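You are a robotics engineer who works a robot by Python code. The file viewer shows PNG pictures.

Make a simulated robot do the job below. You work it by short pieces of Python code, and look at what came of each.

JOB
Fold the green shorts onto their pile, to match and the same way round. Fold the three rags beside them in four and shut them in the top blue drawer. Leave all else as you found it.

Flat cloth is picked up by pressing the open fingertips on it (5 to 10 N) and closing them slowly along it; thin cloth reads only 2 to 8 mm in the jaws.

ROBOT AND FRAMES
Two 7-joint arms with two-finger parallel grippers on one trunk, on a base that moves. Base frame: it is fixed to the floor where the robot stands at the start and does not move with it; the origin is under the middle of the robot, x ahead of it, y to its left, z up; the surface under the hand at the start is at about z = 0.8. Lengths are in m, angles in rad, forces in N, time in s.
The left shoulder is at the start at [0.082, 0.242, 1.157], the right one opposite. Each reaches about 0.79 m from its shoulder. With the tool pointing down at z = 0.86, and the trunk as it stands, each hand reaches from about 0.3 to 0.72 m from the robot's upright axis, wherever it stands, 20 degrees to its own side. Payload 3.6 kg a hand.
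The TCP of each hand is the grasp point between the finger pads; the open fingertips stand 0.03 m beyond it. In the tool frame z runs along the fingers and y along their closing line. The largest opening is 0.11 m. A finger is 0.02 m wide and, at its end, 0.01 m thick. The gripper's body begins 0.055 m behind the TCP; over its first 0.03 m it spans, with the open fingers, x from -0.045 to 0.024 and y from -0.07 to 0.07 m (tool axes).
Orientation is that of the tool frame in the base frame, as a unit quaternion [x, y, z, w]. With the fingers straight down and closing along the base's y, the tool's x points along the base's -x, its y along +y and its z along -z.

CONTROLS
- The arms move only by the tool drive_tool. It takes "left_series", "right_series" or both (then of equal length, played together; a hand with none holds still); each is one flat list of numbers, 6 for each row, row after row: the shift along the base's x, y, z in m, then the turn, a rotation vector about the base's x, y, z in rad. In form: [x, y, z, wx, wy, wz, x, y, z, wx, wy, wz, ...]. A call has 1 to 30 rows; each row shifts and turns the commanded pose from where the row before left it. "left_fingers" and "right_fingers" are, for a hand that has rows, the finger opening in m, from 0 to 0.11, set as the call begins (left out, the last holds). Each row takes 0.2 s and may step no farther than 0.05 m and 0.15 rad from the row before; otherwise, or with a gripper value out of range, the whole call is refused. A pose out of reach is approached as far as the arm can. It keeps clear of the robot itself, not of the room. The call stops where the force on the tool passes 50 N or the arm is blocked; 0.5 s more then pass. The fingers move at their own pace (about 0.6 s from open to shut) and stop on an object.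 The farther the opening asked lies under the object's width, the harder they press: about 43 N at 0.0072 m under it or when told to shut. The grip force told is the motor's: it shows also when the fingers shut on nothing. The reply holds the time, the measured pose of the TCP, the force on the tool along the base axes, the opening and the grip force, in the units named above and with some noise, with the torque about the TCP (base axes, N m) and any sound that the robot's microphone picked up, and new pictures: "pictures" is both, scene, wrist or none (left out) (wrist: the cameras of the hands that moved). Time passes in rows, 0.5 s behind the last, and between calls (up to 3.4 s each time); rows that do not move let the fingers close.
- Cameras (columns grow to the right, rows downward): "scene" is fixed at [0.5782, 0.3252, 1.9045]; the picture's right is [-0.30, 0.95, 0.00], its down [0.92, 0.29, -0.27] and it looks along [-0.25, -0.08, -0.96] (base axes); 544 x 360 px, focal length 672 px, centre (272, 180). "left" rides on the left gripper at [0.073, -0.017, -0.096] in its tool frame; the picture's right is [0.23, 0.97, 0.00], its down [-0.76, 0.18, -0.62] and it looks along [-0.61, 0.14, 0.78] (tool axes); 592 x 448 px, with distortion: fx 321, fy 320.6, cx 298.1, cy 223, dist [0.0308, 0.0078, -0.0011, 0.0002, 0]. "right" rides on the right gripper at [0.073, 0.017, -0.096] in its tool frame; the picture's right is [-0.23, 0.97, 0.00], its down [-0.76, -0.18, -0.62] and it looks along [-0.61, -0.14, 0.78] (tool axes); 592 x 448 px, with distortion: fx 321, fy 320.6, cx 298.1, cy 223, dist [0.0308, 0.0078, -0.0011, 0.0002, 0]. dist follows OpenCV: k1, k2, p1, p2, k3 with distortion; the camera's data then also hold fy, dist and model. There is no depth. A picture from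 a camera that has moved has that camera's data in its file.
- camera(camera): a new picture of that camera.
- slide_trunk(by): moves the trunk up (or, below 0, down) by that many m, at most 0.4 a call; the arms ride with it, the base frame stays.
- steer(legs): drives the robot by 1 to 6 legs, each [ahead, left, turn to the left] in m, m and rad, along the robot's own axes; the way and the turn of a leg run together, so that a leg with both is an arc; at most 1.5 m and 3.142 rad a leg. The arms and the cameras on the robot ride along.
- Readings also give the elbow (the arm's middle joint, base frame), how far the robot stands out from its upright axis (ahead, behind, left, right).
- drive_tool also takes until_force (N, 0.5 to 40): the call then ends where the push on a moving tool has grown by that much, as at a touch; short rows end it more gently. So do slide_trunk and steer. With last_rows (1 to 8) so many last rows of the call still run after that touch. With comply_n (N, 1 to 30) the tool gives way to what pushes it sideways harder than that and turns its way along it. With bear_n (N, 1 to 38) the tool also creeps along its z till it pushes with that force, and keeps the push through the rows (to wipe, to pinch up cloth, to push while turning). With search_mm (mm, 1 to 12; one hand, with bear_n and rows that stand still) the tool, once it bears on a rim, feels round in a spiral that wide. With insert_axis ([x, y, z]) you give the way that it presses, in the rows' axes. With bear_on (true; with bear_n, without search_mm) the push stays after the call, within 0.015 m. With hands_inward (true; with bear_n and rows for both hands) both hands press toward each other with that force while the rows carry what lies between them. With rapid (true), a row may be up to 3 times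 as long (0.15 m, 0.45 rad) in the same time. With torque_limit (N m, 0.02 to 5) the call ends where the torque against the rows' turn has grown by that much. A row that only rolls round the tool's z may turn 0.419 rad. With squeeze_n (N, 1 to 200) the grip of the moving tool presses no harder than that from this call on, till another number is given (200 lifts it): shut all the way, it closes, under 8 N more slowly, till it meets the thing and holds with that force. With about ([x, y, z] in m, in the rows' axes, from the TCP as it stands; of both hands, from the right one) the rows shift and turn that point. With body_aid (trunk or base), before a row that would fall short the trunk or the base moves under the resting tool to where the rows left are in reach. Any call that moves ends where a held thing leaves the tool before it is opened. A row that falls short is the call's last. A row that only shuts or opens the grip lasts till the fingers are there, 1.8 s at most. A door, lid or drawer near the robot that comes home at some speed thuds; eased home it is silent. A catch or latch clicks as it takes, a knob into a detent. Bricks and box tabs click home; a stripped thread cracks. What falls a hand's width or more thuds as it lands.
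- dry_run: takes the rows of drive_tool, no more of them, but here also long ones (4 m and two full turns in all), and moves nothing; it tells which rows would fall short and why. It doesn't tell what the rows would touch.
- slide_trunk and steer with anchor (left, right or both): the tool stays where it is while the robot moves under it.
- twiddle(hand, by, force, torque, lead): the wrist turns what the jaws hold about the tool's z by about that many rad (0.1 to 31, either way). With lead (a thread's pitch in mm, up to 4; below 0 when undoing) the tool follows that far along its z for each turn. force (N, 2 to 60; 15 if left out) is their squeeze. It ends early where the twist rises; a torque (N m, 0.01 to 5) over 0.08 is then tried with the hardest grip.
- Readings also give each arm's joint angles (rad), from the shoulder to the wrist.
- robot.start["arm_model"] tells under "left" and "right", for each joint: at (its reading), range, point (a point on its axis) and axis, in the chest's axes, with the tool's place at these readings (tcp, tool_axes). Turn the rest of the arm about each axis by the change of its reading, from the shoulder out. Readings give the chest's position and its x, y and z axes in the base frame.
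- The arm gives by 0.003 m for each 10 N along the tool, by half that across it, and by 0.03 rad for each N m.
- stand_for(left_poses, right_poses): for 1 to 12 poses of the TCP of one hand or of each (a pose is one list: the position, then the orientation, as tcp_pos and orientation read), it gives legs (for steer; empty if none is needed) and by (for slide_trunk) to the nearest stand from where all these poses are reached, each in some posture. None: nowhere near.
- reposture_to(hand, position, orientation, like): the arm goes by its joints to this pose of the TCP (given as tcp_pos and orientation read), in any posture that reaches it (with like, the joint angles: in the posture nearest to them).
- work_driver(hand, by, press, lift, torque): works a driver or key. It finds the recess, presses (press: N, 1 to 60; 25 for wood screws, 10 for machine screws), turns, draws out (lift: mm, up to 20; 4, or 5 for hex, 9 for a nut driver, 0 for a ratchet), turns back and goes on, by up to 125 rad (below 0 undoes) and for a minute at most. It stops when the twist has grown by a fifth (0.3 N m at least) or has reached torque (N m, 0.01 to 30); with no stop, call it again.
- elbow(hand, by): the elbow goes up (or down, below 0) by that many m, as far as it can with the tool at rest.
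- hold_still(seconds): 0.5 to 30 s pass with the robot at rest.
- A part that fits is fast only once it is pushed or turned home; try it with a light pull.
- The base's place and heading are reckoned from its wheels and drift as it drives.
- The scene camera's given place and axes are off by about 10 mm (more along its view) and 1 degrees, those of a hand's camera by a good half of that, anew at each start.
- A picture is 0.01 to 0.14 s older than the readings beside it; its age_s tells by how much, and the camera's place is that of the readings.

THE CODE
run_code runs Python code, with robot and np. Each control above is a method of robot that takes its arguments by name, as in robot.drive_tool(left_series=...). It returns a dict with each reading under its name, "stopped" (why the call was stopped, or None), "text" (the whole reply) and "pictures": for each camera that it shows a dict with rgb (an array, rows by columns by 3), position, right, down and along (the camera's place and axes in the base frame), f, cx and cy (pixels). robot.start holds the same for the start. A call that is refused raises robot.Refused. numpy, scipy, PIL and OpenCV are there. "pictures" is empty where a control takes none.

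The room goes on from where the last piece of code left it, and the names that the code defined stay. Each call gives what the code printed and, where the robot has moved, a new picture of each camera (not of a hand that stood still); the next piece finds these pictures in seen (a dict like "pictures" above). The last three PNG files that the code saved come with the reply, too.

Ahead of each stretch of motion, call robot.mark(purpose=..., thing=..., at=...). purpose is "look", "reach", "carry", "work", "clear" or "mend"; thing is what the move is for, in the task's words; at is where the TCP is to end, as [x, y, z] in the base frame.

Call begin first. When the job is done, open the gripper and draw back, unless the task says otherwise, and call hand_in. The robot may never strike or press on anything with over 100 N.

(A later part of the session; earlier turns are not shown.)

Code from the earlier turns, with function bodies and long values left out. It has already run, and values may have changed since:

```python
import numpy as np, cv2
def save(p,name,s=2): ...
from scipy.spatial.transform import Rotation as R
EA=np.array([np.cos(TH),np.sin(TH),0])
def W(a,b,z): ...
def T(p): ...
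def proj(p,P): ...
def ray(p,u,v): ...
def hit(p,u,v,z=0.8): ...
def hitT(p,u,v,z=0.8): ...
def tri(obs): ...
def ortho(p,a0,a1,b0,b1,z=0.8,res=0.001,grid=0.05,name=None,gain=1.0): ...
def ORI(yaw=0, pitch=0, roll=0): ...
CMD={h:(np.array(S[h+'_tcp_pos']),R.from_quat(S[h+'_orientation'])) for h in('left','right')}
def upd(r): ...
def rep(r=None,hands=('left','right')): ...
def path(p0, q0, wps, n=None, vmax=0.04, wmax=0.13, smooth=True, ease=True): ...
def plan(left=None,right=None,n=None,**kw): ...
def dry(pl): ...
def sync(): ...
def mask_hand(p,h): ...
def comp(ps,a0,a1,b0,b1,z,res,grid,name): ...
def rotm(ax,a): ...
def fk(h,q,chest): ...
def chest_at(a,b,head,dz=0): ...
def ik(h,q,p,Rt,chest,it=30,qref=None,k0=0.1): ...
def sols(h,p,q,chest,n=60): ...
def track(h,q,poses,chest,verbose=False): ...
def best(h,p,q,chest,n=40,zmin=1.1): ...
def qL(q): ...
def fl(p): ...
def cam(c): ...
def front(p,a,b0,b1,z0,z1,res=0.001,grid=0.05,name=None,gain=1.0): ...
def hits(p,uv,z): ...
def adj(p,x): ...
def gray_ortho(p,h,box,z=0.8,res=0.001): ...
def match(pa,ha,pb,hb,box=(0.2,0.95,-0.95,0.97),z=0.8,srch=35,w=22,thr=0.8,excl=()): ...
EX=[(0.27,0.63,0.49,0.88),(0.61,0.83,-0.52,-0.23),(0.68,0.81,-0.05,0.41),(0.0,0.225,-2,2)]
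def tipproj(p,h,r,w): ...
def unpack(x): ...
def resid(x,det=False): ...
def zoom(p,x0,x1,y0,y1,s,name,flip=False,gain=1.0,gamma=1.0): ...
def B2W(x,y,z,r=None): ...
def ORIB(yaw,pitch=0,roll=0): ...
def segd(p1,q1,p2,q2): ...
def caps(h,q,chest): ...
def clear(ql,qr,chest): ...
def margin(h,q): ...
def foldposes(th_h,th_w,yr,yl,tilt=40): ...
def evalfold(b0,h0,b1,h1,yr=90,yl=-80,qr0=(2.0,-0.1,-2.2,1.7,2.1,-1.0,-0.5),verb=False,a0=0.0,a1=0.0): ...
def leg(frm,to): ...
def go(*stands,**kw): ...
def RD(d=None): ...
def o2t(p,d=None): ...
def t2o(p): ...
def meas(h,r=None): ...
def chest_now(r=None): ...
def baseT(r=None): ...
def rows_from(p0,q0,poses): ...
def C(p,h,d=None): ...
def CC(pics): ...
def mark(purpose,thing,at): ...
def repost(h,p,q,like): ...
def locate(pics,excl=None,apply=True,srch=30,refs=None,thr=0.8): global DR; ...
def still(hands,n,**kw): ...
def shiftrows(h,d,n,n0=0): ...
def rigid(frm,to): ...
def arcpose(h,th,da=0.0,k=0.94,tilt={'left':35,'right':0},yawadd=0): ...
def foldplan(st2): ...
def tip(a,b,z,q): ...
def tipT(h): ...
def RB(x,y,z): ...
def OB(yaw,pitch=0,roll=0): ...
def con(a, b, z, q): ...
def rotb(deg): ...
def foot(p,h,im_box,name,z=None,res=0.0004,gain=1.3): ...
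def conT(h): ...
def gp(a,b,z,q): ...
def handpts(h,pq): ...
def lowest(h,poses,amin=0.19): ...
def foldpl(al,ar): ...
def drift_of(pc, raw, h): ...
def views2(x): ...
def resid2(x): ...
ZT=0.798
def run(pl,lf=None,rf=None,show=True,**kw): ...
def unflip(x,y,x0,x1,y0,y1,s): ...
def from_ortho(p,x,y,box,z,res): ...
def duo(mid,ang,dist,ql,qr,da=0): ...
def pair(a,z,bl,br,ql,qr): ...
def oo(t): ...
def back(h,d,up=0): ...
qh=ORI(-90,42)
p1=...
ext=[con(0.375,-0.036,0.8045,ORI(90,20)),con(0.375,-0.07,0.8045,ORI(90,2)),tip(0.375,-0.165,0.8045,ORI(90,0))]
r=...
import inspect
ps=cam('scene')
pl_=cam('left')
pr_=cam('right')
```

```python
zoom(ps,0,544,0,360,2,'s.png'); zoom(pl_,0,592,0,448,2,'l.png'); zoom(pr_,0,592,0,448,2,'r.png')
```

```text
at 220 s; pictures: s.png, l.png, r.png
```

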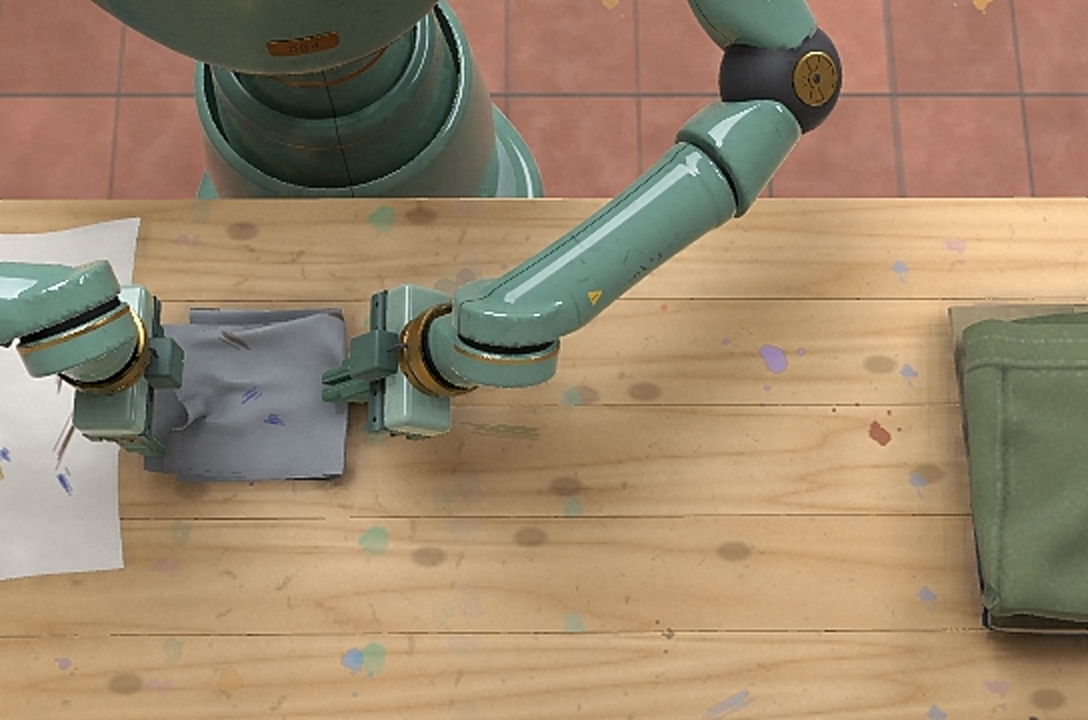

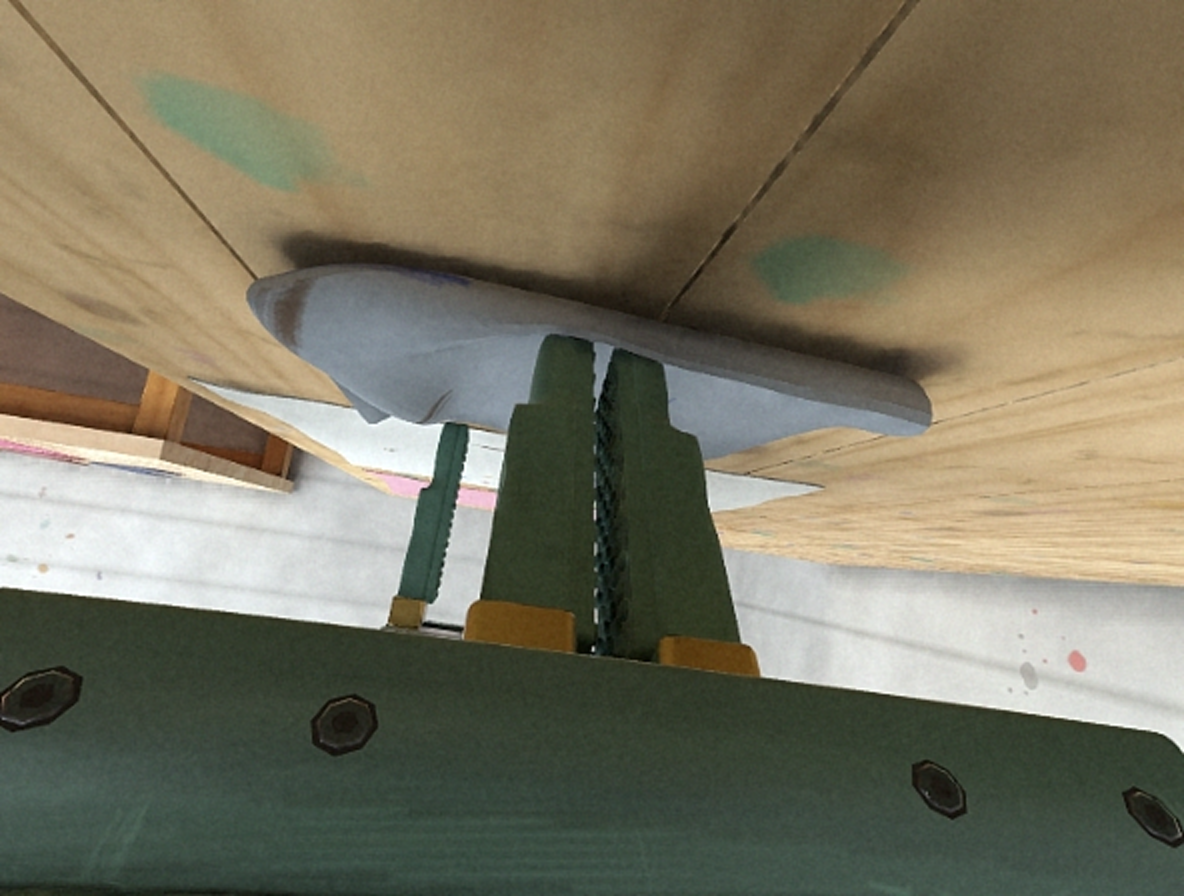

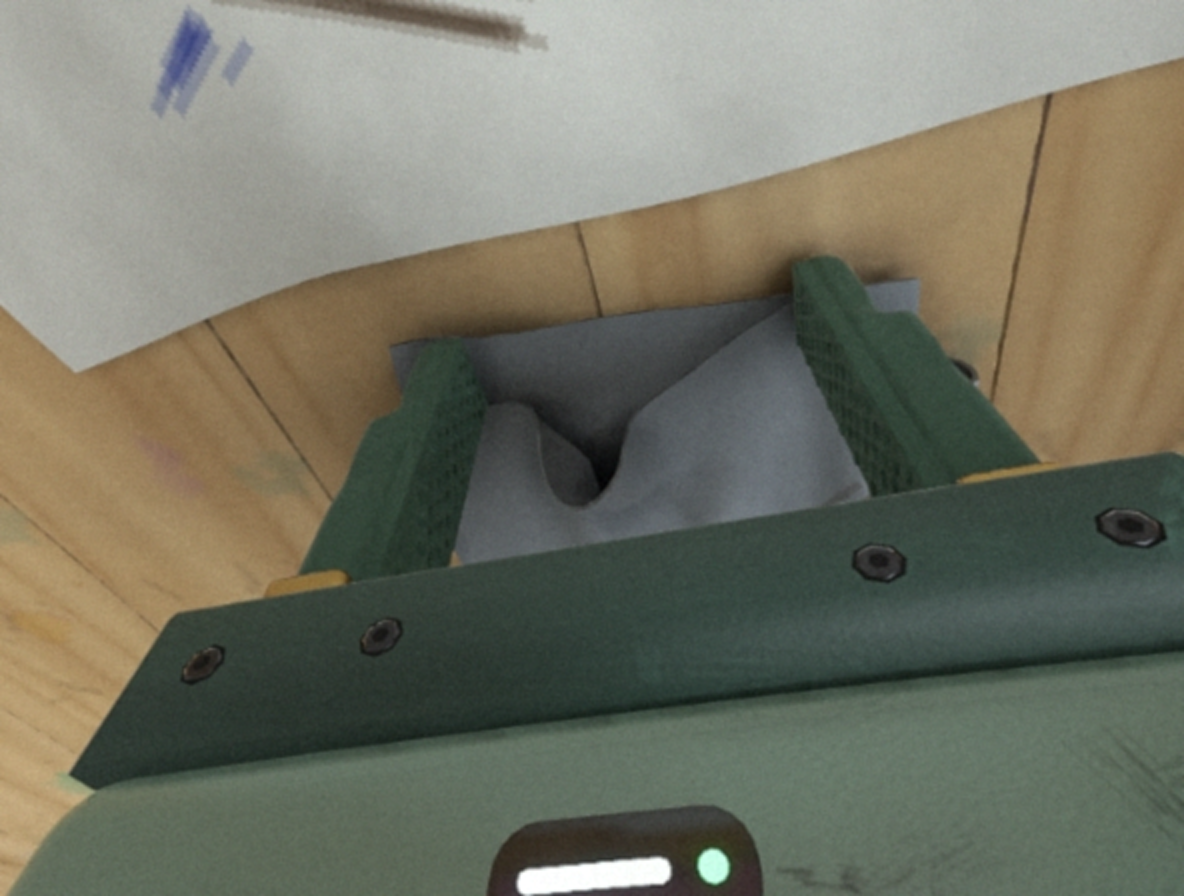

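```python
import linecache
out=''
for i in range(8,66):
    s=''.join(linecache.cache['code%d'%i][2])
    if ('run(' in s or 'go(' in s) and 'mark(' in s:
        out+='#### code %d\n'%i+'\n'.join(l[:260] for l in s.split('\n') if 'zoom(' not in l and 'ortho(' not in l and l.strip())+'\n'
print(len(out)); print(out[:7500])
```

```text
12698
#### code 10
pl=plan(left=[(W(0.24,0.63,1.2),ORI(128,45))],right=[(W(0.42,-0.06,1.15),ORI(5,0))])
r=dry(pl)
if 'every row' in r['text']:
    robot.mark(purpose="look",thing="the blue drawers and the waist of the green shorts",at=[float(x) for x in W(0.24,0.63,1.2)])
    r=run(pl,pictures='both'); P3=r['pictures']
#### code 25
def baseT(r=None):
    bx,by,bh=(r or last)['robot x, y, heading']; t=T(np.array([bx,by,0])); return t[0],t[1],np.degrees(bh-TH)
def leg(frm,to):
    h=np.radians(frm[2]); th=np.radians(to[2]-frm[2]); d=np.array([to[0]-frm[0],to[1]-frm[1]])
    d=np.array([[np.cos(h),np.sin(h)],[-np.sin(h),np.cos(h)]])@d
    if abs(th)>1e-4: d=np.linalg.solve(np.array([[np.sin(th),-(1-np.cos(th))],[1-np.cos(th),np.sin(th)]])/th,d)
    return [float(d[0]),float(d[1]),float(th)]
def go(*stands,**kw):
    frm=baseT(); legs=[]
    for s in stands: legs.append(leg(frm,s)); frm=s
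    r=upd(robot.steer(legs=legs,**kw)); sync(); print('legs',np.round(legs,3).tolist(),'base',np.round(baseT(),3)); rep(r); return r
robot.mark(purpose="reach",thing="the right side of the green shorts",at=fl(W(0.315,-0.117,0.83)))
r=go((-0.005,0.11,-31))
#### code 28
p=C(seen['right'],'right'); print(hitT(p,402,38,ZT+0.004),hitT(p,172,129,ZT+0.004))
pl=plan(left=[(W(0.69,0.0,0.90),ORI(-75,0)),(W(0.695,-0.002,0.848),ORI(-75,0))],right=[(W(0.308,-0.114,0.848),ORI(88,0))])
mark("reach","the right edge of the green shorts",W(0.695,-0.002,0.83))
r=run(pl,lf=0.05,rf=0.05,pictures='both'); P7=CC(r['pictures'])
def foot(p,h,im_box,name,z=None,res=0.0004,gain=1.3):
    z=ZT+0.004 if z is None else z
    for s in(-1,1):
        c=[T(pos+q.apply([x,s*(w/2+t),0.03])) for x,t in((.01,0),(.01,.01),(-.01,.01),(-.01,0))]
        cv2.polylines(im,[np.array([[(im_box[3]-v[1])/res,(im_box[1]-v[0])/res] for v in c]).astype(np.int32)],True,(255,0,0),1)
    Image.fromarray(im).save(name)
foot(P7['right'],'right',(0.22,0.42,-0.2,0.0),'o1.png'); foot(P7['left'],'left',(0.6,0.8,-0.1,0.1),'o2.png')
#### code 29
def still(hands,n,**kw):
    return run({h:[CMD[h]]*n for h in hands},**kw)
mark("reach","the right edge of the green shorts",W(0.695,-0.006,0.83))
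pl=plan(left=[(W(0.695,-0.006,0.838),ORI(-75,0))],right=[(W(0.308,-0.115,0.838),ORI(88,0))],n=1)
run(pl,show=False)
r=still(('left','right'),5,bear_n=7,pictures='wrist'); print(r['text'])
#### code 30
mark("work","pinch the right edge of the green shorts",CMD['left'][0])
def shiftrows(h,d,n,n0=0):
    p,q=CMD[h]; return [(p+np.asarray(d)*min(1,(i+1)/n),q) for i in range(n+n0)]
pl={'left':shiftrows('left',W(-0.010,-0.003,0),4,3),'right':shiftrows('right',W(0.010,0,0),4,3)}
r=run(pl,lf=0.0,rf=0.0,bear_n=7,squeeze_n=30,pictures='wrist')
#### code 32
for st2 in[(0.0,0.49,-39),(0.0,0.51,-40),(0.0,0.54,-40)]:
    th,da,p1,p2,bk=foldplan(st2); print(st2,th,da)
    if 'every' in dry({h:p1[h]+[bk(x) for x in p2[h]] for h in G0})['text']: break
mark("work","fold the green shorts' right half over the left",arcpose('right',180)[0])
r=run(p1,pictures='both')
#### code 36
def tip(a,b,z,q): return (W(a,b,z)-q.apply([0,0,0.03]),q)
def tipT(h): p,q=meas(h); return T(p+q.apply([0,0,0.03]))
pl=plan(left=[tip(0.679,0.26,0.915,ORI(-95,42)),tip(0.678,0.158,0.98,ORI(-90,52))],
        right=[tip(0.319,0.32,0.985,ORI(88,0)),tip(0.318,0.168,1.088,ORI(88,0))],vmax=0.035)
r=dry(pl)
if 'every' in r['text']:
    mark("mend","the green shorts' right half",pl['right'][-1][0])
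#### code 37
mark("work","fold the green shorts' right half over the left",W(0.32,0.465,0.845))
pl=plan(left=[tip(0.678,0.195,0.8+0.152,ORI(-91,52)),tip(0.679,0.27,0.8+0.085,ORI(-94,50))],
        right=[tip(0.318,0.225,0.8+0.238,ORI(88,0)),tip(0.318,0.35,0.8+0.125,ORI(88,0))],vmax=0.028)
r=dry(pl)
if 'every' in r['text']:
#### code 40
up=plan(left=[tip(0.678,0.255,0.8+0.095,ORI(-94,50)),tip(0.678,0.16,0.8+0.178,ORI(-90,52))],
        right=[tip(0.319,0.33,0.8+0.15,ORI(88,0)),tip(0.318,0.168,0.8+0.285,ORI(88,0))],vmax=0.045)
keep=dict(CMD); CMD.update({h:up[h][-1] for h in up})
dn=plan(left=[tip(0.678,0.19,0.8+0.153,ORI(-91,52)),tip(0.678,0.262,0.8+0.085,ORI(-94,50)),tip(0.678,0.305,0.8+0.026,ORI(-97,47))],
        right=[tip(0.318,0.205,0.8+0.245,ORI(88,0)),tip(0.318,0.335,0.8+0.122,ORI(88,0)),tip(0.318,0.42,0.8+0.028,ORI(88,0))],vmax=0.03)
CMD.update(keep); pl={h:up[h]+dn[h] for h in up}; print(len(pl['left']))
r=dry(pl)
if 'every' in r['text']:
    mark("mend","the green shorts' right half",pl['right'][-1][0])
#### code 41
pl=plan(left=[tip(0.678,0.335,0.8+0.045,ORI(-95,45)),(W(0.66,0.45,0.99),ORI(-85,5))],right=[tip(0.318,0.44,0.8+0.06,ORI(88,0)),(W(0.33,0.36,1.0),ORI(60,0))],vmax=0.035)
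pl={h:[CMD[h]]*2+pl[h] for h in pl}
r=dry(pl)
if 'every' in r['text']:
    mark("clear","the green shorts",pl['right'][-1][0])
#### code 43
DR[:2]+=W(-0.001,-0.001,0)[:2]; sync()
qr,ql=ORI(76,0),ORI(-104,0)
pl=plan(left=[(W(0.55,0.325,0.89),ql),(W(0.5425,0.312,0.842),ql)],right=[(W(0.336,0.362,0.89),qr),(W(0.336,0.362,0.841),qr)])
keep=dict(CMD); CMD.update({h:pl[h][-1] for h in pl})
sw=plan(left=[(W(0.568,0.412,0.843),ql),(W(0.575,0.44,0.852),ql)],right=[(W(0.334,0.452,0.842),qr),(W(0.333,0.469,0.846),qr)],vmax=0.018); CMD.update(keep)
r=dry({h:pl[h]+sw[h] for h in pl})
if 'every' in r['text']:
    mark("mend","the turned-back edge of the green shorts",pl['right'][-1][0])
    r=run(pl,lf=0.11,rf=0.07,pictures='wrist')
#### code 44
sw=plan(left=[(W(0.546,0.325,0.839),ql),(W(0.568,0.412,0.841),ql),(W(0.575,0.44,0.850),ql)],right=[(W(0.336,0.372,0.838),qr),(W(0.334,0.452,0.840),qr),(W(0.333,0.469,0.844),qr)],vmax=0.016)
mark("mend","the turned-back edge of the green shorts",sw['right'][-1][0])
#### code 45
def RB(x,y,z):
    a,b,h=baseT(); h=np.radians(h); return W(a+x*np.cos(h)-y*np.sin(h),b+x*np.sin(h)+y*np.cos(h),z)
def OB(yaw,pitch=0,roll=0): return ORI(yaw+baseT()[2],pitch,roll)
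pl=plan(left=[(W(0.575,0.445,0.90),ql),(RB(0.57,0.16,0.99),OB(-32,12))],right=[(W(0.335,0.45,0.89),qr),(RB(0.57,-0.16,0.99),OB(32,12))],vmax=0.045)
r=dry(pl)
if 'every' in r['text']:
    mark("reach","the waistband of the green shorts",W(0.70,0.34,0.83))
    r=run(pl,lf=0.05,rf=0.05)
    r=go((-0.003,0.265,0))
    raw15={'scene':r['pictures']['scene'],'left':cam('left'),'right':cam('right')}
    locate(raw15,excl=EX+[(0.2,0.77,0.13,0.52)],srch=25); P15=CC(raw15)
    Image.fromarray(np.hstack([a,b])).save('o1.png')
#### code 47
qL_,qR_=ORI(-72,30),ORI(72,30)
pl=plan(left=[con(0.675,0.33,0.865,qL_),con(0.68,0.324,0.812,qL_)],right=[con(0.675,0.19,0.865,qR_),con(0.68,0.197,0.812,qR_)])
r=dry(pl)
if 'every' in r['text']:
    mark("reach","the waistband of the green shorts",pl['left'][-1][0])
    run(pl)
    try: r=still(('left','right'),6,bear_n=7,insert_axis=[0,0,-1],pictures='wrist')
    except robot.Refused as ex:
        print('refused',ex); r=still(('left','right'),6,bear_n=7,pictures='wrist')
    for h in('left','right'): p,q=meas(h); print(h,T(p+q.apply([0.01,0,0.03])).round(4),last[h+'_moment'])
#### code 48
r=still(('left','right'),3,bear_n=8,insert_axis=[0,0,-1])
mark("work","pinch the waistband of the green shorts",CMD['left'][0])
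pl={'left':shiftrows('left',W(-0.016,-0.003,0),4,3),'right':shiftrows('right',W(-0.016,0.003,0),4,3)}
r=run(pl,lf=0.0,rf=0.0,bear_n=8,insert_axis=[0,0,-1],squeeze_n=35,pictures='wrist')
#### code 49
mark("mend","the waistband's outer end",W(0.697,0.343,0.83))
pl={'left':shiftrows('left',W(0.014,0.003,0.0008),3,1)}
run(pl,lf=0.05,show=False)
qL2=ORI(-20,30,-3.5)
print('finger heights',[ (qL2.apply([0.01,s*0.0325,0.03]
at 220 s; pictures: none, as the robot has not moved
```

```python
def xf(st):
    a,b,h=baseT(); Rz=R.from_euler('z',np.radians(h-st[2]))
    return lambda x:(Rz.apply(x[0]-W(st[0],st[1],0))+W(a,b,0),Rz*x[1])
def emul(st,L=None,Rr=None,pre=None,quiet=False):
    f=xf(st); pl={}
    for h,w in(('left',L),('right',Rr)):
        if w is not None: pl[h]=([pre[h]] if pre else [])+[f(x) for x in w]
    r=robot.dry_run(**{h+'_series':rows_from(*CMD[h],ps) for h,ps in pl.items()})
    if not quiet: print(st,r['text'][:420])
    return 'every' in r['text']
pre={'left':(CMD['left'][0]+[0,0,0.1],CMD['left'][1]),'right':(CMD['right'][0]+[0,0,0.1],CMD['right'][1])}
bc=-0.337
def airfold(bc,bend,yl=0,pl_=18,yr=0,pr=0,rl=28,an=0.238,af=0.511):
    ks=[(bc,0.90,0),(bc,0.80,0),(bend-0.18,0.97,0),(bend-0.09,0.89,-rl/2),(bend,0.808,-rl)]
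    ra=lambda t:R.from_rotvec(np.radians(t)*EA)
    return [tip(af,b,z,ra(t)*ORI(yl,pl_)) for b,z,t in ks],[tip(an,b,z,ra(t)*ORI(yr,pr)) for b,z,t in ks]
L,Rr=airfold(bc,-0.20)
print(T(L[-1][1].apply([0,0,1])))
for st in[(-0.10,-0.27,0),(-0.10,-0.27,-12),(-0.10,-0.22,-20),(-0.12,-0.25,-10)]:
    emul(st,L,Rr,pre)
```

```text
[ 0.30901699 -0.44649399 -0.83973306]
(-0.1, -0.27, 0) every row is in reach
(-0.1, -0.27, -12) right hand would fall short: row 6 (row 6: joint 2, 6 at its end (1 is at the shoulder); short by 0.042 m and 0.087 rad; no clear posture reaches the last pose from here; it does with the base 0.071 m ahead and 0.071 to the left; it does with the tool turned by [0.209, 0.157, 0.0] rad about the base axes; with body_aid the robot looks for a place from which the rows are in reach)
(-0.1, -0.22, -20) right hand would fall short: row 6 (row 6: joint 2 at its end (1 is at the shoulder); short by 0.039 m and 0.07 rad; no clear posture reaches the last pose from here; it does with the base 0.0 m ahead and 0.1 to the left; it does with the tool turned by [0.192, 0.192, 0.0] rad about the base axes; with body_aid the robot looks for a place from which the rows are in reach)
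(-0.12, -0.25, -10) right hand would fall short: row 6 (row 6: joint 2 at its end (1 is at the shoulder); short by 0.017 m and 0.035 rad; no clear posture reaches the last pose from here; it does with the base 0.071 m ahead and 0.071 to the left; it does with the tool turned by [0.209, 0.157, 0.0] rad about the base axes; with body_aid the robot looks for a place from which the rows are in reach)
at 220 s; pictures: scene
```

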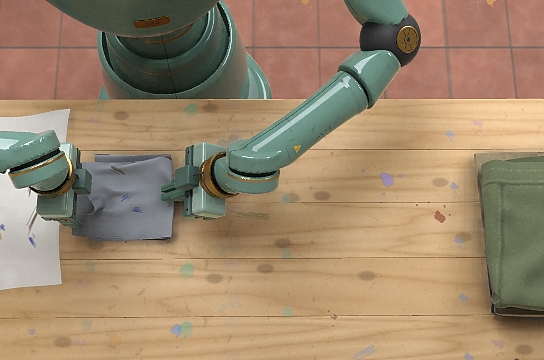

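```python
pl=plan(left=[(CMD['left'][0]+W(0,0.012,0.035),CMD['left'][1]),(RB(0.48,0.08,0.95),OB(-60,28)),(RB(0.555,0.0,1.0),OB(0,16))],
        right=[(CMD['right'][0]+W(0,-0.01,0.04),CMD['right'][1]),(RB(0.39,-0.12,0.95),OB(50,0)),(RB(0.335,-0.075,1.01),OB(0,0))],vmax=0.04,wmax=0.14)
print(len(pl['left'])); r=dry(pl)
if 'every' in r['text']:
    mark("clear","the folded grey rag",pl['right'][-1][0])
    r=run(pl,lf=0.034,rf=0.034,pictures='scene')
    ortho(C(r['pictures']['scene'],'scene'),0.25,0.52,-0.22,0.12,z=ZT+0.005,res=0.0005,grid=0.02,name='o0.png',gain=1.2)
    mark("reach","the white rag",W(0.238,-0.339,0.83))
    r=go((-0.10,-0.27,0))
    raw43={'scene':r['pictures']['scene'],'left':cam('left'),'right':cam('right')}
    locate(raw43,excl=EX+[(0.2,0.77,-0.2,0.85)],srch=25); P43=CC(raw43)
    ortho(P43['right'],0.18,0.60,-0.56,-0.10,z=ZT+0.002,res=0.0005,grid=0.02,name='o1.png',gain=1.2)
    ortho(P43['left'],0.36,0.62,-0.56,-0.10,z=ZT+0.002,res=0.0005,grid=0.02,name='o2.png',gain=1.2)
```

```text
16
every row is in reach
t 223.9 stopped None base [-0.0636, -0.0925, 0.435] trunk [-0.276, 0.487]
  left T [0.4775 0.029  0.9966] ypr [ 9.9 16.3  0.1] F [ 0.4 -0.5  0. ] w 0.0344 g 0.0 J [ 1.75  0.19 -1.52  1.5   1.9  -1.88  1.9 ] elb [0.27 0.25 1.16]
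  right T [ 0.2753 -0.0829  1.0095] ypr [10.1  0.1 -0. ] F [-0.2  0.3  0.1] w 0.0355 g 0.0 J [ 2.34  0.39 -1.98  2.27  2.29 -1.32  2.06] elb [ 0.29 -0.36  1.32]
legs [[-0.05, -0.198, -0.178]] base [-0.097 -0.274 -0.199]
t 226.2 stopped None base [-0.0395, -0.2984, 0.254] trunk [-0.275, 0.488]
  left T [ 0.453  -0.2729  0.9971] ypr [-0.6 16.5  0. ] F [-0.   0.3 -0.5] w 0.0344 g 0.2 J [ 1.75  0.19 -1.52  1.49  1.9  -1.88  1.9 ] elb [ 0.28 -0.02  1.16]
  right T [ 0.2337 -0.3461  1.0094] ypr [-0.4  0.1 -0. ] F [-0.2  0.5  0.6] w 0.0355 g 0.0 J [ 2.34  0.39 -1.98  2.27  2.29 -1.32  2.05] elb [ 0.19 -0.62  1.32]
n 59 inl 36 shift [-0.0031  0.0024  0.    ] deg 0.35 at [ 0.51 -0.36  0.  ]
   right 22 [0.0012 0.0087 0.    ]
   left 37 [-0.0043  0.0027  0.    ]
DR [0.0102 0.0071 0.0497] base [-0.101 -0.275  0.152]
at 226 s; pictures: scene, right, left, o0.png, o1.png, o2.png
```

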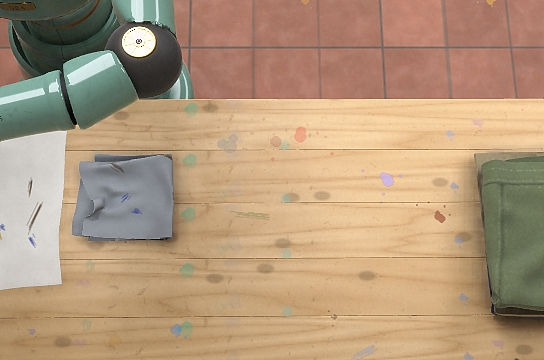

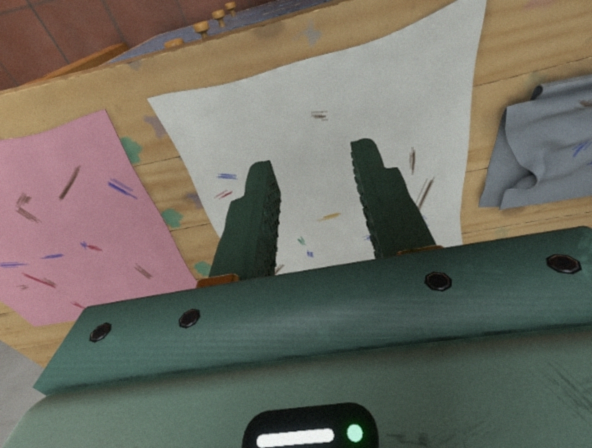

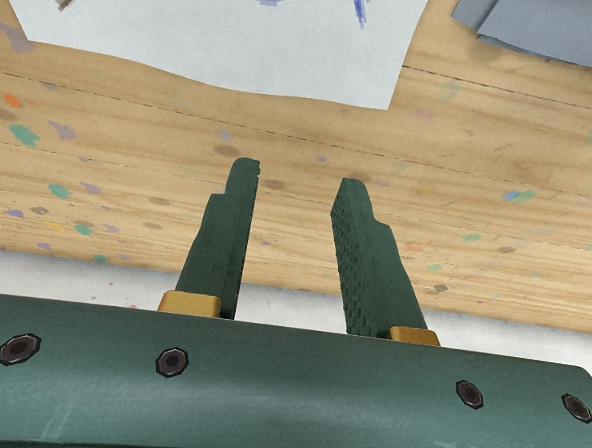

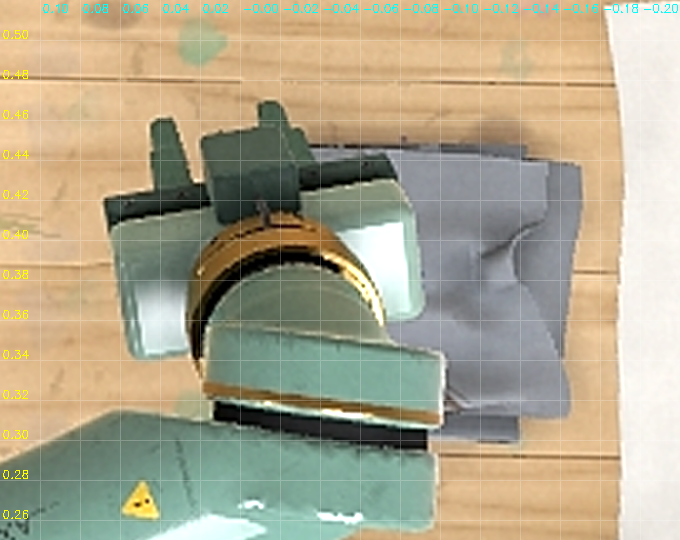

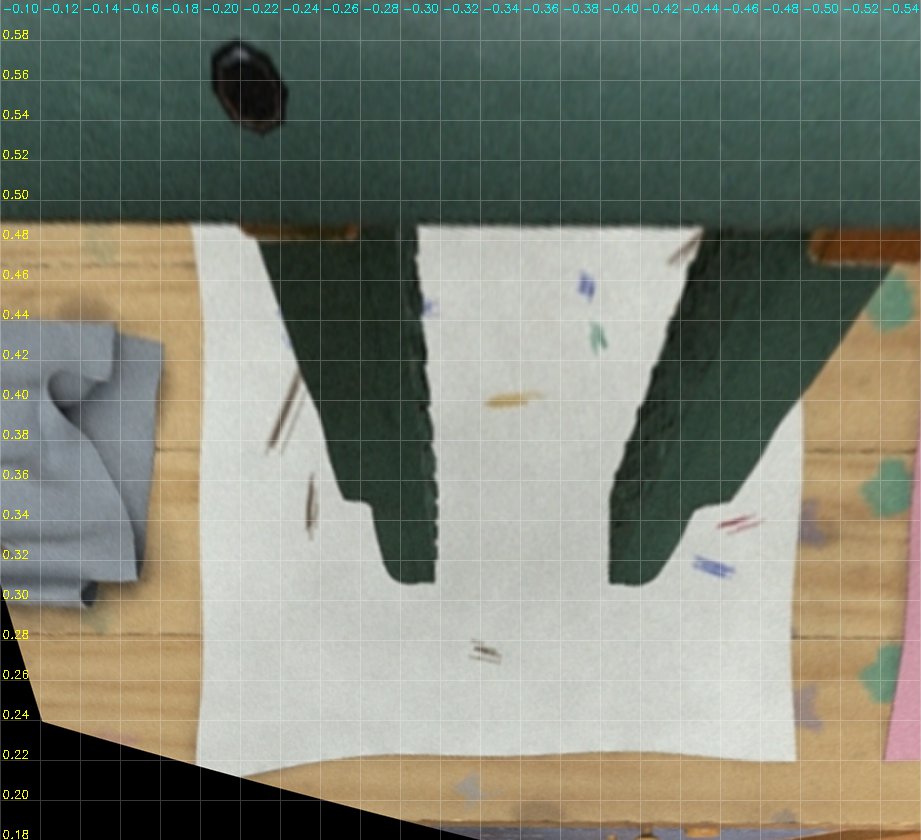

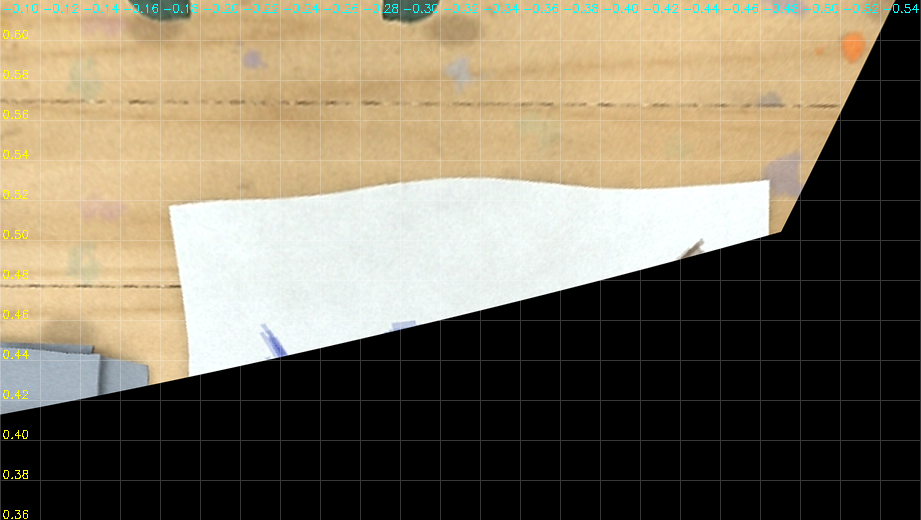

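```python
qf,qn=ORI(1,16),ORI(1,0)
pl=plan(left=[con(0.508,-0.335,0.835,qf)],right=[tip(0.241,-0.344,0.835,qn)])
r=dry(pl)
if 'every' in r['text']:
    mark("reach","the centre line of the white rag",W(0.243,-0.342,0.83))
    r=run(pl,pictures='wrist'); P44=CC(r['pictures'])
    _=foot(P44['right'],'right',(0.18,0.34,-0.52,-0.17),'o1.png',z=ZT+0.002); _=foot(P44['left'],'left',(0.44,0.60,-0.52,-0.16),'o2.png',z=ZT+0.002,gain=1.0)
```

```text
every row is in reach
t 227.9 stopped None base [-0.0395, -0.2983, 0.254] trunk [-0.275, 0.488]
  left T [ 0.5091 -0.3343  0.8663] ypr [ 0.8 15.8 -0. ] F [-0.5 -0.  -0.3] w 0.0344 g 0.0 J [ 1.5  -0.18 -1.52  0.79  1.57 -1.57  1.49] elb [ 0.25 -0.13  1.09]
  right T [ 0.2403 -0.3442  0.8646] ypr [1.1 0.  0.2] F [-0.4  0.4  0.1] w 0.0355 g 0.1 J [ 1.99  0.29 -2.2   2.18  1.76 -1.15  2.15] elb [ 0.24 -0.6   1.22]
at 228 s; pictures: scene, right, left, o1.png, o2.png
```

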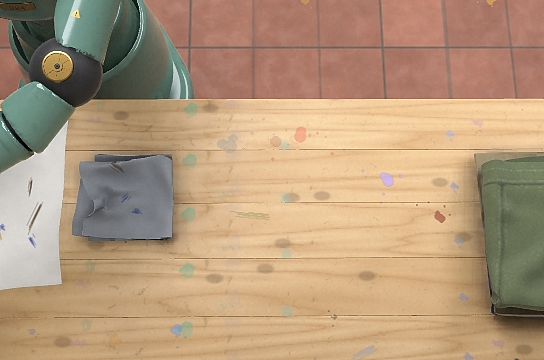

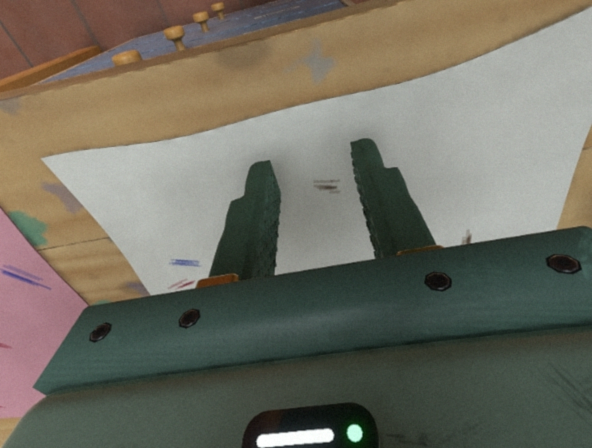

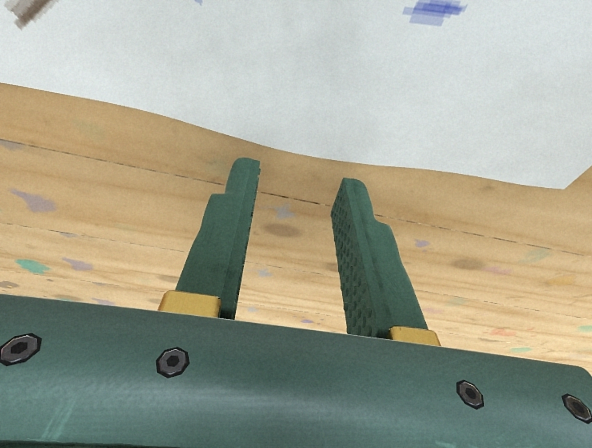

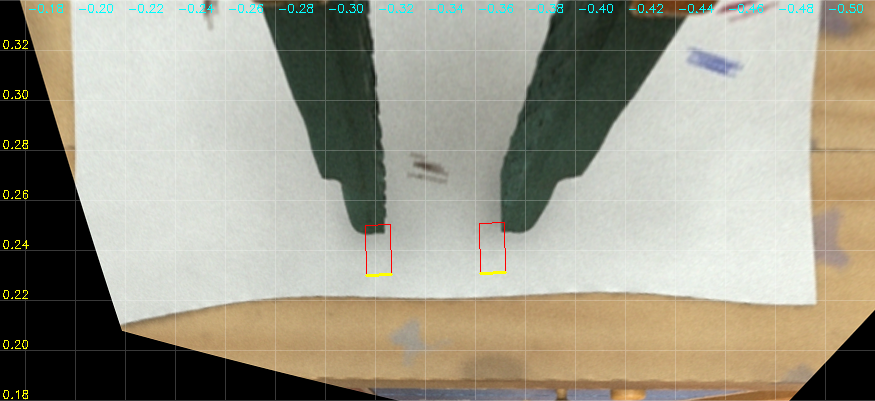

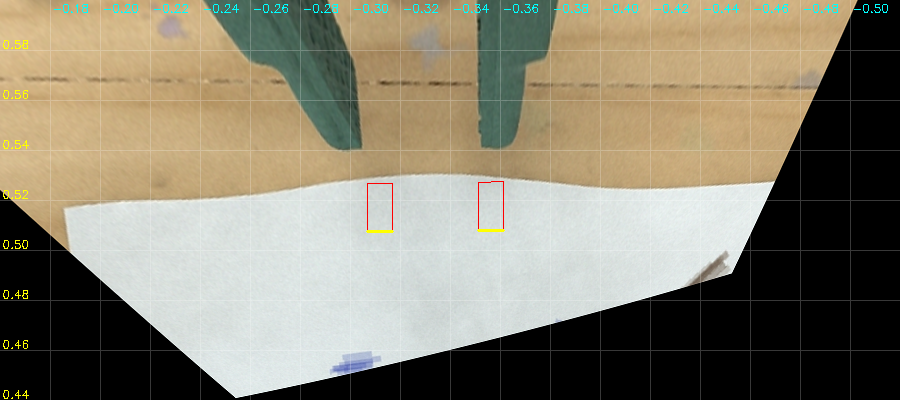

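```python
pl=plan(left=[con(0.511,-0.3355,0.805,qf)],right=[tip(0.235,-0.3475,0.805,qn)],n=3)
run(pl,show=False)
r=still(('left','right'),5,bear_n=6,insert_axis=[0,0,-1]); print(tipT('left'),tipT('right'))
mark("work","pinch the white rag's centre line",CMD['right'][0])
r=still(('left','right'),6,lf=0.0,rf=0.0,bear_n=6,insert_axis=[0,0,-1],squeeze_n=35,pictures='wrist'); print(tipT('left'),tipT('right'))
```

```text
t 230.4 stopped None base [-0.0395, -0.2983, 0.254] trunk [-0.275, 0.488]
  left T [ 0.5121 -0.3362  0.8317] ypr [ 1.2 16.4  0.2] F [-0.5  1.1  6.3] w 0.0344 g 0.4 J [ 1.44 -0.24 -1.54  0.65  1.49 -1.47  1.41] elb [ 0.24 -0.15  1.07]
  right T [ 0.2346 -0.3464  0.8303] ypr [ 0.9 -0.  -0.3] F [ 1.  -0.4  6.4] w 0.0329 g 0.5 J [ 1.9   0.26 -2.24  2.15  1.65 -1.14  2.2 ] elb [ 0.24 -0.59  1.19]
[ 0.52054625 -0.33588889  0.80291821] [ 0.23460893 -0.34656507  0.80030054]
t 232.9 stopped None base [-0.0395, -0.2983, 0.254] trunk [-0.275, 0.488]
  left T [ 0.5123 -0.3359  0.8317] ypr [ 1.3 16.3  0.1] F [-1.   1.1  6.7] w 0.0023 g 42.5 J [ 1.44 -0.24 -1.54  0.65  1.49 -1.47  1.41] elb [ 0.24 -0.15  1.07]
  right T [ 0.2348 -0.3466  0.8304] ypr [ 0.9  0.1 -0.2] F [ 0.7 -0.   3.6] w 0.0023 g 43.1 J [ 1.9   0.26 -2.24  2.15  1.65 -1.13  2.2 ] elb [ 0.24 -0.59  1.19]
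[ 0.52065466 -0.3356753   0.8028993 ] [ 0.23481956 -0.34675599  0.8004003 ]
at 233 s; pictures: scene, right, left
```

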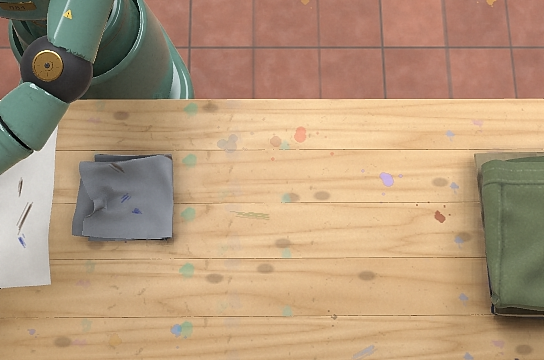

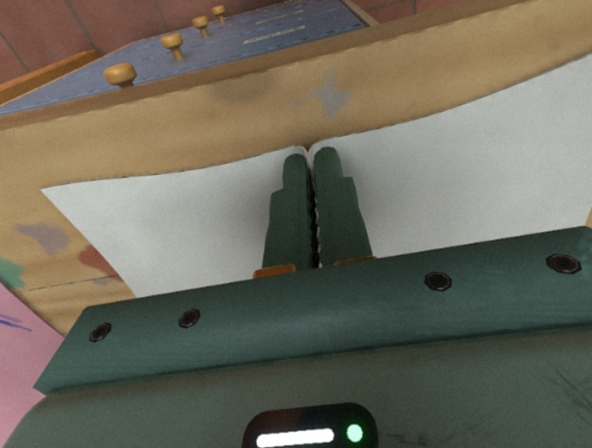

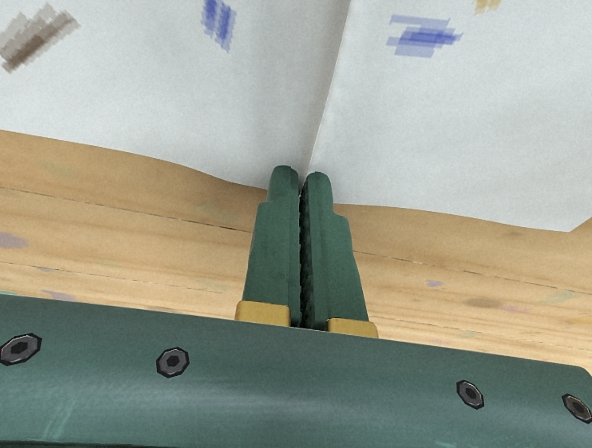

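```python
ra=lambda t:R.from_rotvec(np.radians(t)*EA)
G={h:tipT(h) for h in('left','right')}; GQ={'left':qf,'right':qn}
def rel(h,db,dz,t=0,da=0): g=G[h]; return tip(g[0]+da,g[1]+db,g[2]+dz,ra(t)*GQ[h])
pl=plan(left=[rel('left',-0.004,0.04),rel('left',-0.052,0.162)],right=[rel('right',-0.004,0.04),rel('right',-0.052,0.162)],vmax=0.025)
print(len(pl['left'])); r=dry(pl)
if 'every' in r['text']:
    mark("work","fold the white rag in half",pl['right'][-1][0])
    r=run(pl,pictures='wrist'); P45=CC(r['pictures'])
```

```text
9
every row is in reach
t 235.5 stopped None base [-0.0395, -0.2983, 0.254] trunk [-0.275, 0.488]
  left T [ 0.512  -0.3871  0.9915] ypr [ 1.1 15.9 -0.1] F [-0.3 -0.  -0.4] w 0.0023 g 43.0 J [ 1.78 -0.42 -1.58  0.46  1.91 -1.7   1.43] elb [ 0.23 -0.2   1.17]
  right T [ 0.2354 -0.3997  0.9906] ypr [ 0.9 -0.  -0.1] F [0.2 0.  0.3] w 0.0023 g 43.1 J [ 2.36  0.56 -2.11  2.37  2.2  -1.29  1.95] elb [ 0.17 -0.67  1.31]
at 236 s; pictures: scene, right, left
```

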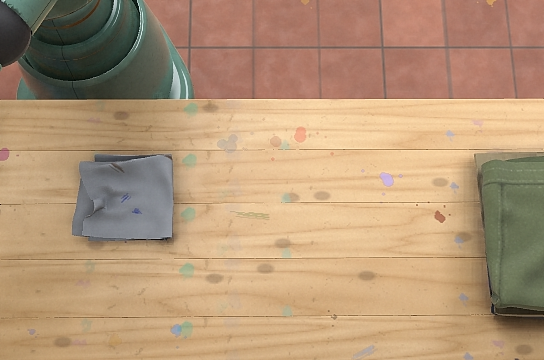

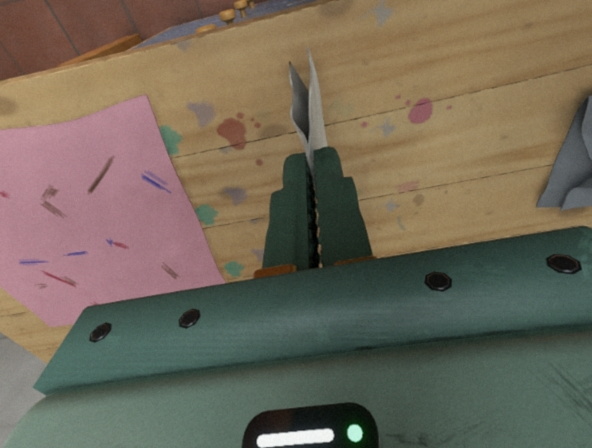

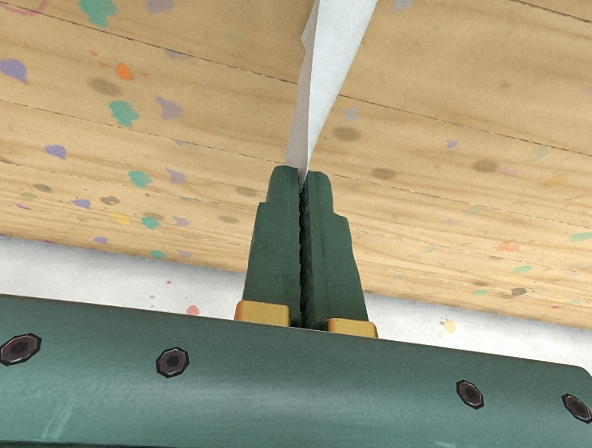

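```python
def lay(h): return [rel(h,-0.012,0.132,-4),rel(h,0.07,0.058,-18),rel(h,0.126,0.009,-30)]
pl=plan(left=lay('left'),right=lay('right'),vmax=0.022)
print(len(pl['left']),lowest('left',pl['left']),lowest('right',pl['right'])); r=dry(pl)
if 'every' in r['text']:
    mark("work","fold the white rag in half",pl['right'][-1][0])
    r=run(pl,pictures='wrist'); P46=CC(r['pictures'])
    ortho(P46['right'],0.18,0.50,-0.42,-0.10,z=ZT+0.003,res=0.0005,grid=0.02,name='o1.png',gain=1.2)
```

```text
13 [ 0.473 -0.112  0.842] [ 0.279 -0.117  0.848]
every row is in reach
t 239.2 stopped None base [-0.0395, -0.2983, 0.254] trunk [-0.275, 0.488]
  left T [ 0.5131 -0.1955  0.837 ] ypr [  9.1  13.3 -30.7] F [-1.8 -0.1  0.9] w 0.0023 g 43.1 J [ 1.34  0.48 -1.44  1.3   1.66 -1.    1.12] elb [0.24 0.07 1.05]
  right T [ 0.235  -0.2046  0.8356] ypr [  0.9  -0.7 -29.9] F [0.8 0.6 0.7] w 0.0023 g 43.2 J [ 1.7  -0.41 -2.07  1.35  2.38 -1.96  2.35] elb [ 0.22 -0.38  1.13]
at 239 s; pictures: scene, right, left, o1.png
```

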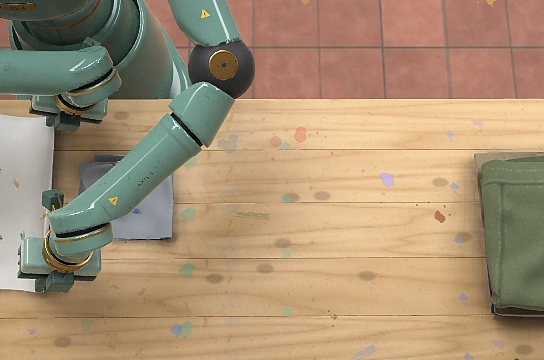

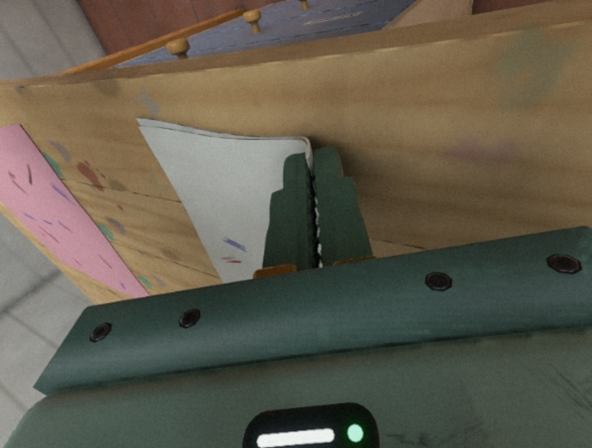

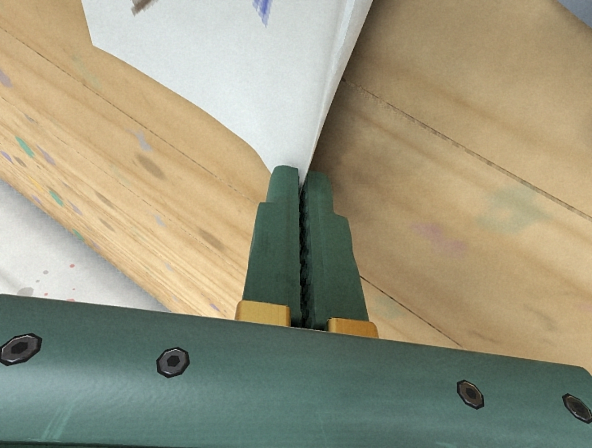

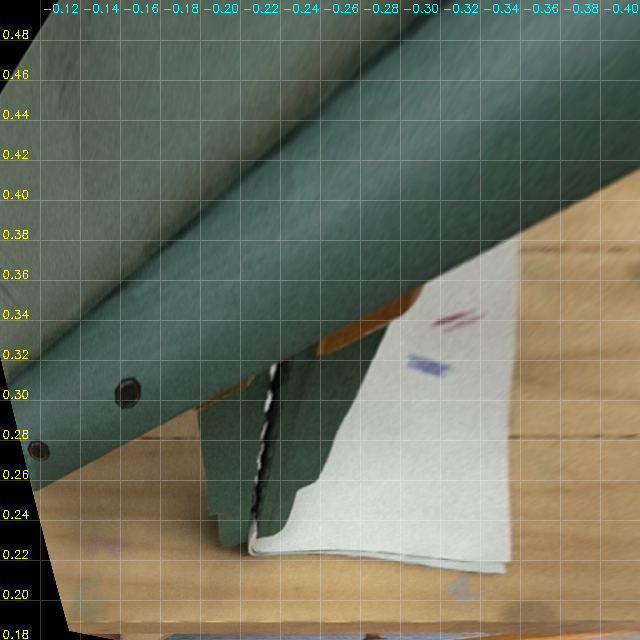

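```python
def o2(t,pL=18,pR=18): return rotb(t)*ORI(-90,pL),rotb(t)*ORI(90,pR)
def fold2(bl,br,af,an,tl=38,pL=18,pR=18):
    am=(af+an)/2
    ks=[(af-0.011,0.84,-2.5),(af-0.011,0.80,-2.5),(af-0.022,0.80,-2.5),(af-0.045,0.825,-2),(am,0.915,10),(an+0.06,0.845,tl-6),(an+0.027,0.812,tl)]
    return [con(a,bl,z,o2(t,pL,pR)[0]) for a,z,t in ks],[con(a,br,z,o2(t,pL,pR)[1]) for a,z,t in ks]
pre={h:back(h,0.05,0.02) for h in('left','right')}
L,Rr=fold2(-0.205,-0.345,0.53,0.225)
for st in[baseT(),(-0.14,-0.275,0)]:
    for tl in(45,35):
        L,Rr=fold2(-0.205,-0.345,0.53,0.225,tl); emul(st,L,Rr,pre)
print(lowest('left',L),lowest('right',Rr))
```

```text
(np.float64(-0.1006426121102828), np.float64(-0.2753713802628895), np.float64(0.152305436230296)) every row is in reach
(np.float64(-0.1006426121102828), np.float64(-0.2753713802628895), np.float64(0.152305436230296)) every row is in reach
(-0.14, -0.275, 0) left hand would fall short: row 2, 3, 4 (row 2: the arm is stretched; short by 0.005 m and 0.07 rad; the last pose is in reach with the trunk moved by 0.1 m; with body_aid the robot looks for a place from which the rows are in reach)
right hand would fall short: row 2, 3, 4 (row 2: the arm is stretched; short by 0.005 m and 0.017 rad; another posture of the arm reaches the last pose; with body_aid the robot looks for
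(-0.14, -0.275, 0) left hand would fall short: row 2, 3, 4 (row 2: the arm is stretched; short by 0.005 m and 0.07 rad; the last pose is in reach with the trunk moved by 0.15 m; with body_aid the robot looks for a place from which the rows are in reach)
right hand would fall short: row 2, 3, 4 (row 2: the arm is stretched; short by 0.005 m and 0.017 rad; another posture of the arm reaches the last pose; with body_aid the robot looks fo
[ 0.592 -0.165  0.873] [ 0.592 -0.385  0.873]
at 239 s; pictures: scene
```

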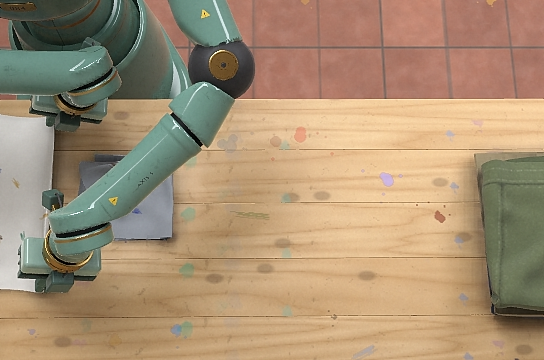

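```python
for pp in(8,12,16):
    L,Rr=fold2(-0.205,-0.345,0.53,0.225,45,pp,pp)
    if emul(baseT(),L,Rr,pre): break
print('pitch',pp); PP=pp
ql2,qr2=o2(-2.5,PP,PP)
pl=plan(left=[back('left',0.03,0.004),(W(0.51,-0.15,0.92),ORI(-40,14,-14)),con(0.519,-0.205,0.845,ql2)],
        right=[back('right',0.03,0.004),(W(0.33,-0.27,0.93),ORI(30,3,-12)),(W(0.49,-0.35,0.91),ORI(80,PP,0)),con(0.512,-0.345,0.845,qr2)],vmax=0.04)
pl={h:[CMD[h]]+pl[h] for h in pl}
print(len(pl['left'])); r=dry(pl)
if 'every' in r['text']:
    mark("reach","the far corners of the halved white rag",W(0.512,-0.345,0.83))
    r=run(pl,lf=0.016,rf=0.016,pictures='both'); P47=CC(r['pictures'])
    _=foot(P47['right'],'right',(0.40,0.60,-0.40,-0.24),'o1.png',z=ZT+0.003,res=0.0003); _=foot(P47['left'],'left',(0.40,0.60,-0.31,-0.15),'o2.png',z=ZT+0.003,gain=1.0,res=0.0003)
```

```text
(np.float64(-0.1006426121102828), np.float64(-0.2753713802628895), np.float64(0.152305436230296)) left hand would fall short: row 8 (row 8: the arm would meet the robot's body; short by 0.036 m and 0.07 rad; the last pose is in reach with the trunk moved by 0.05 m; with body_aid the robot looks for a place from which the rows are in reach)
right hand would fall short: row 8 (row 8: the arm would meet the robot's body; short by 0.037 m and 0.07 rad; the last pose is in reach with the trunk moved by 0.05 m; with bo
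(np.float64(-0.1006426121102828), np.float64(-0.2753713802628895), np.float64(0.152305436230296)) left hand would fall short: row 8 (row 8: the arm would meet the robot's body; short by 0.023 m and 0.052 rad; the last pose is in reach with the trunk moved by 0.05 m; with body_aid the robot looks for a place from which the rows are in reach)
right hand would fall short: row 8 (row 8: the arm would meet the robot's body; short by 0.027 m and 0.052 rad; the last pose is in reach with the trunk moved by 0.05 m; with 
(np.float64(-0.1006426121102828), np.float64(-0.2753713802628895), np.float64(0.152305436230296)) left hand would fall short: row 8 (row 8: the arm would meet the robot's body; short by 0.006 m and 0.017 rad; the last pose is in reach with the trunk moved by 0.05 m; with body_aid the robot looks for a place from which the rows are in reach)
right hand would fall short: row 8 (row 8: the arm would meet the robot's body; short by 0.011 m and 0.017 rad; another posture of the arm reaches the last pose; with body_aid
pitch 16
17
every row is in reach
t 243.4 stopped None base [-0.0395, -0.2983, 0.254] trunk [-0.275, 0.488]
  left T [ 0.5207 -0.2065  0.8761] ypr [-89.3  16.   -3. ] F [-0.1 -0.4  0.2] w 0.0161 g 0.0 J [ 1.46  0.17 -1.3   0.83  1.99 -1.7  -0.45] elb [ 0.27 -0.02  1.08]
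  right T [ 0.5125 -0.3444  0.8757] ypr [89.3 16.3  2.6] F [-0.   0.3  0.1] w 0.0163 g 0.1 J [ 1.33  0.17 -1.03  0.93  1.81 -1.86 -0.36] elb [ 0.23 -0.56  1.05]
at 243 s; pictures: scene, right, left, o1.png, o2.png
```

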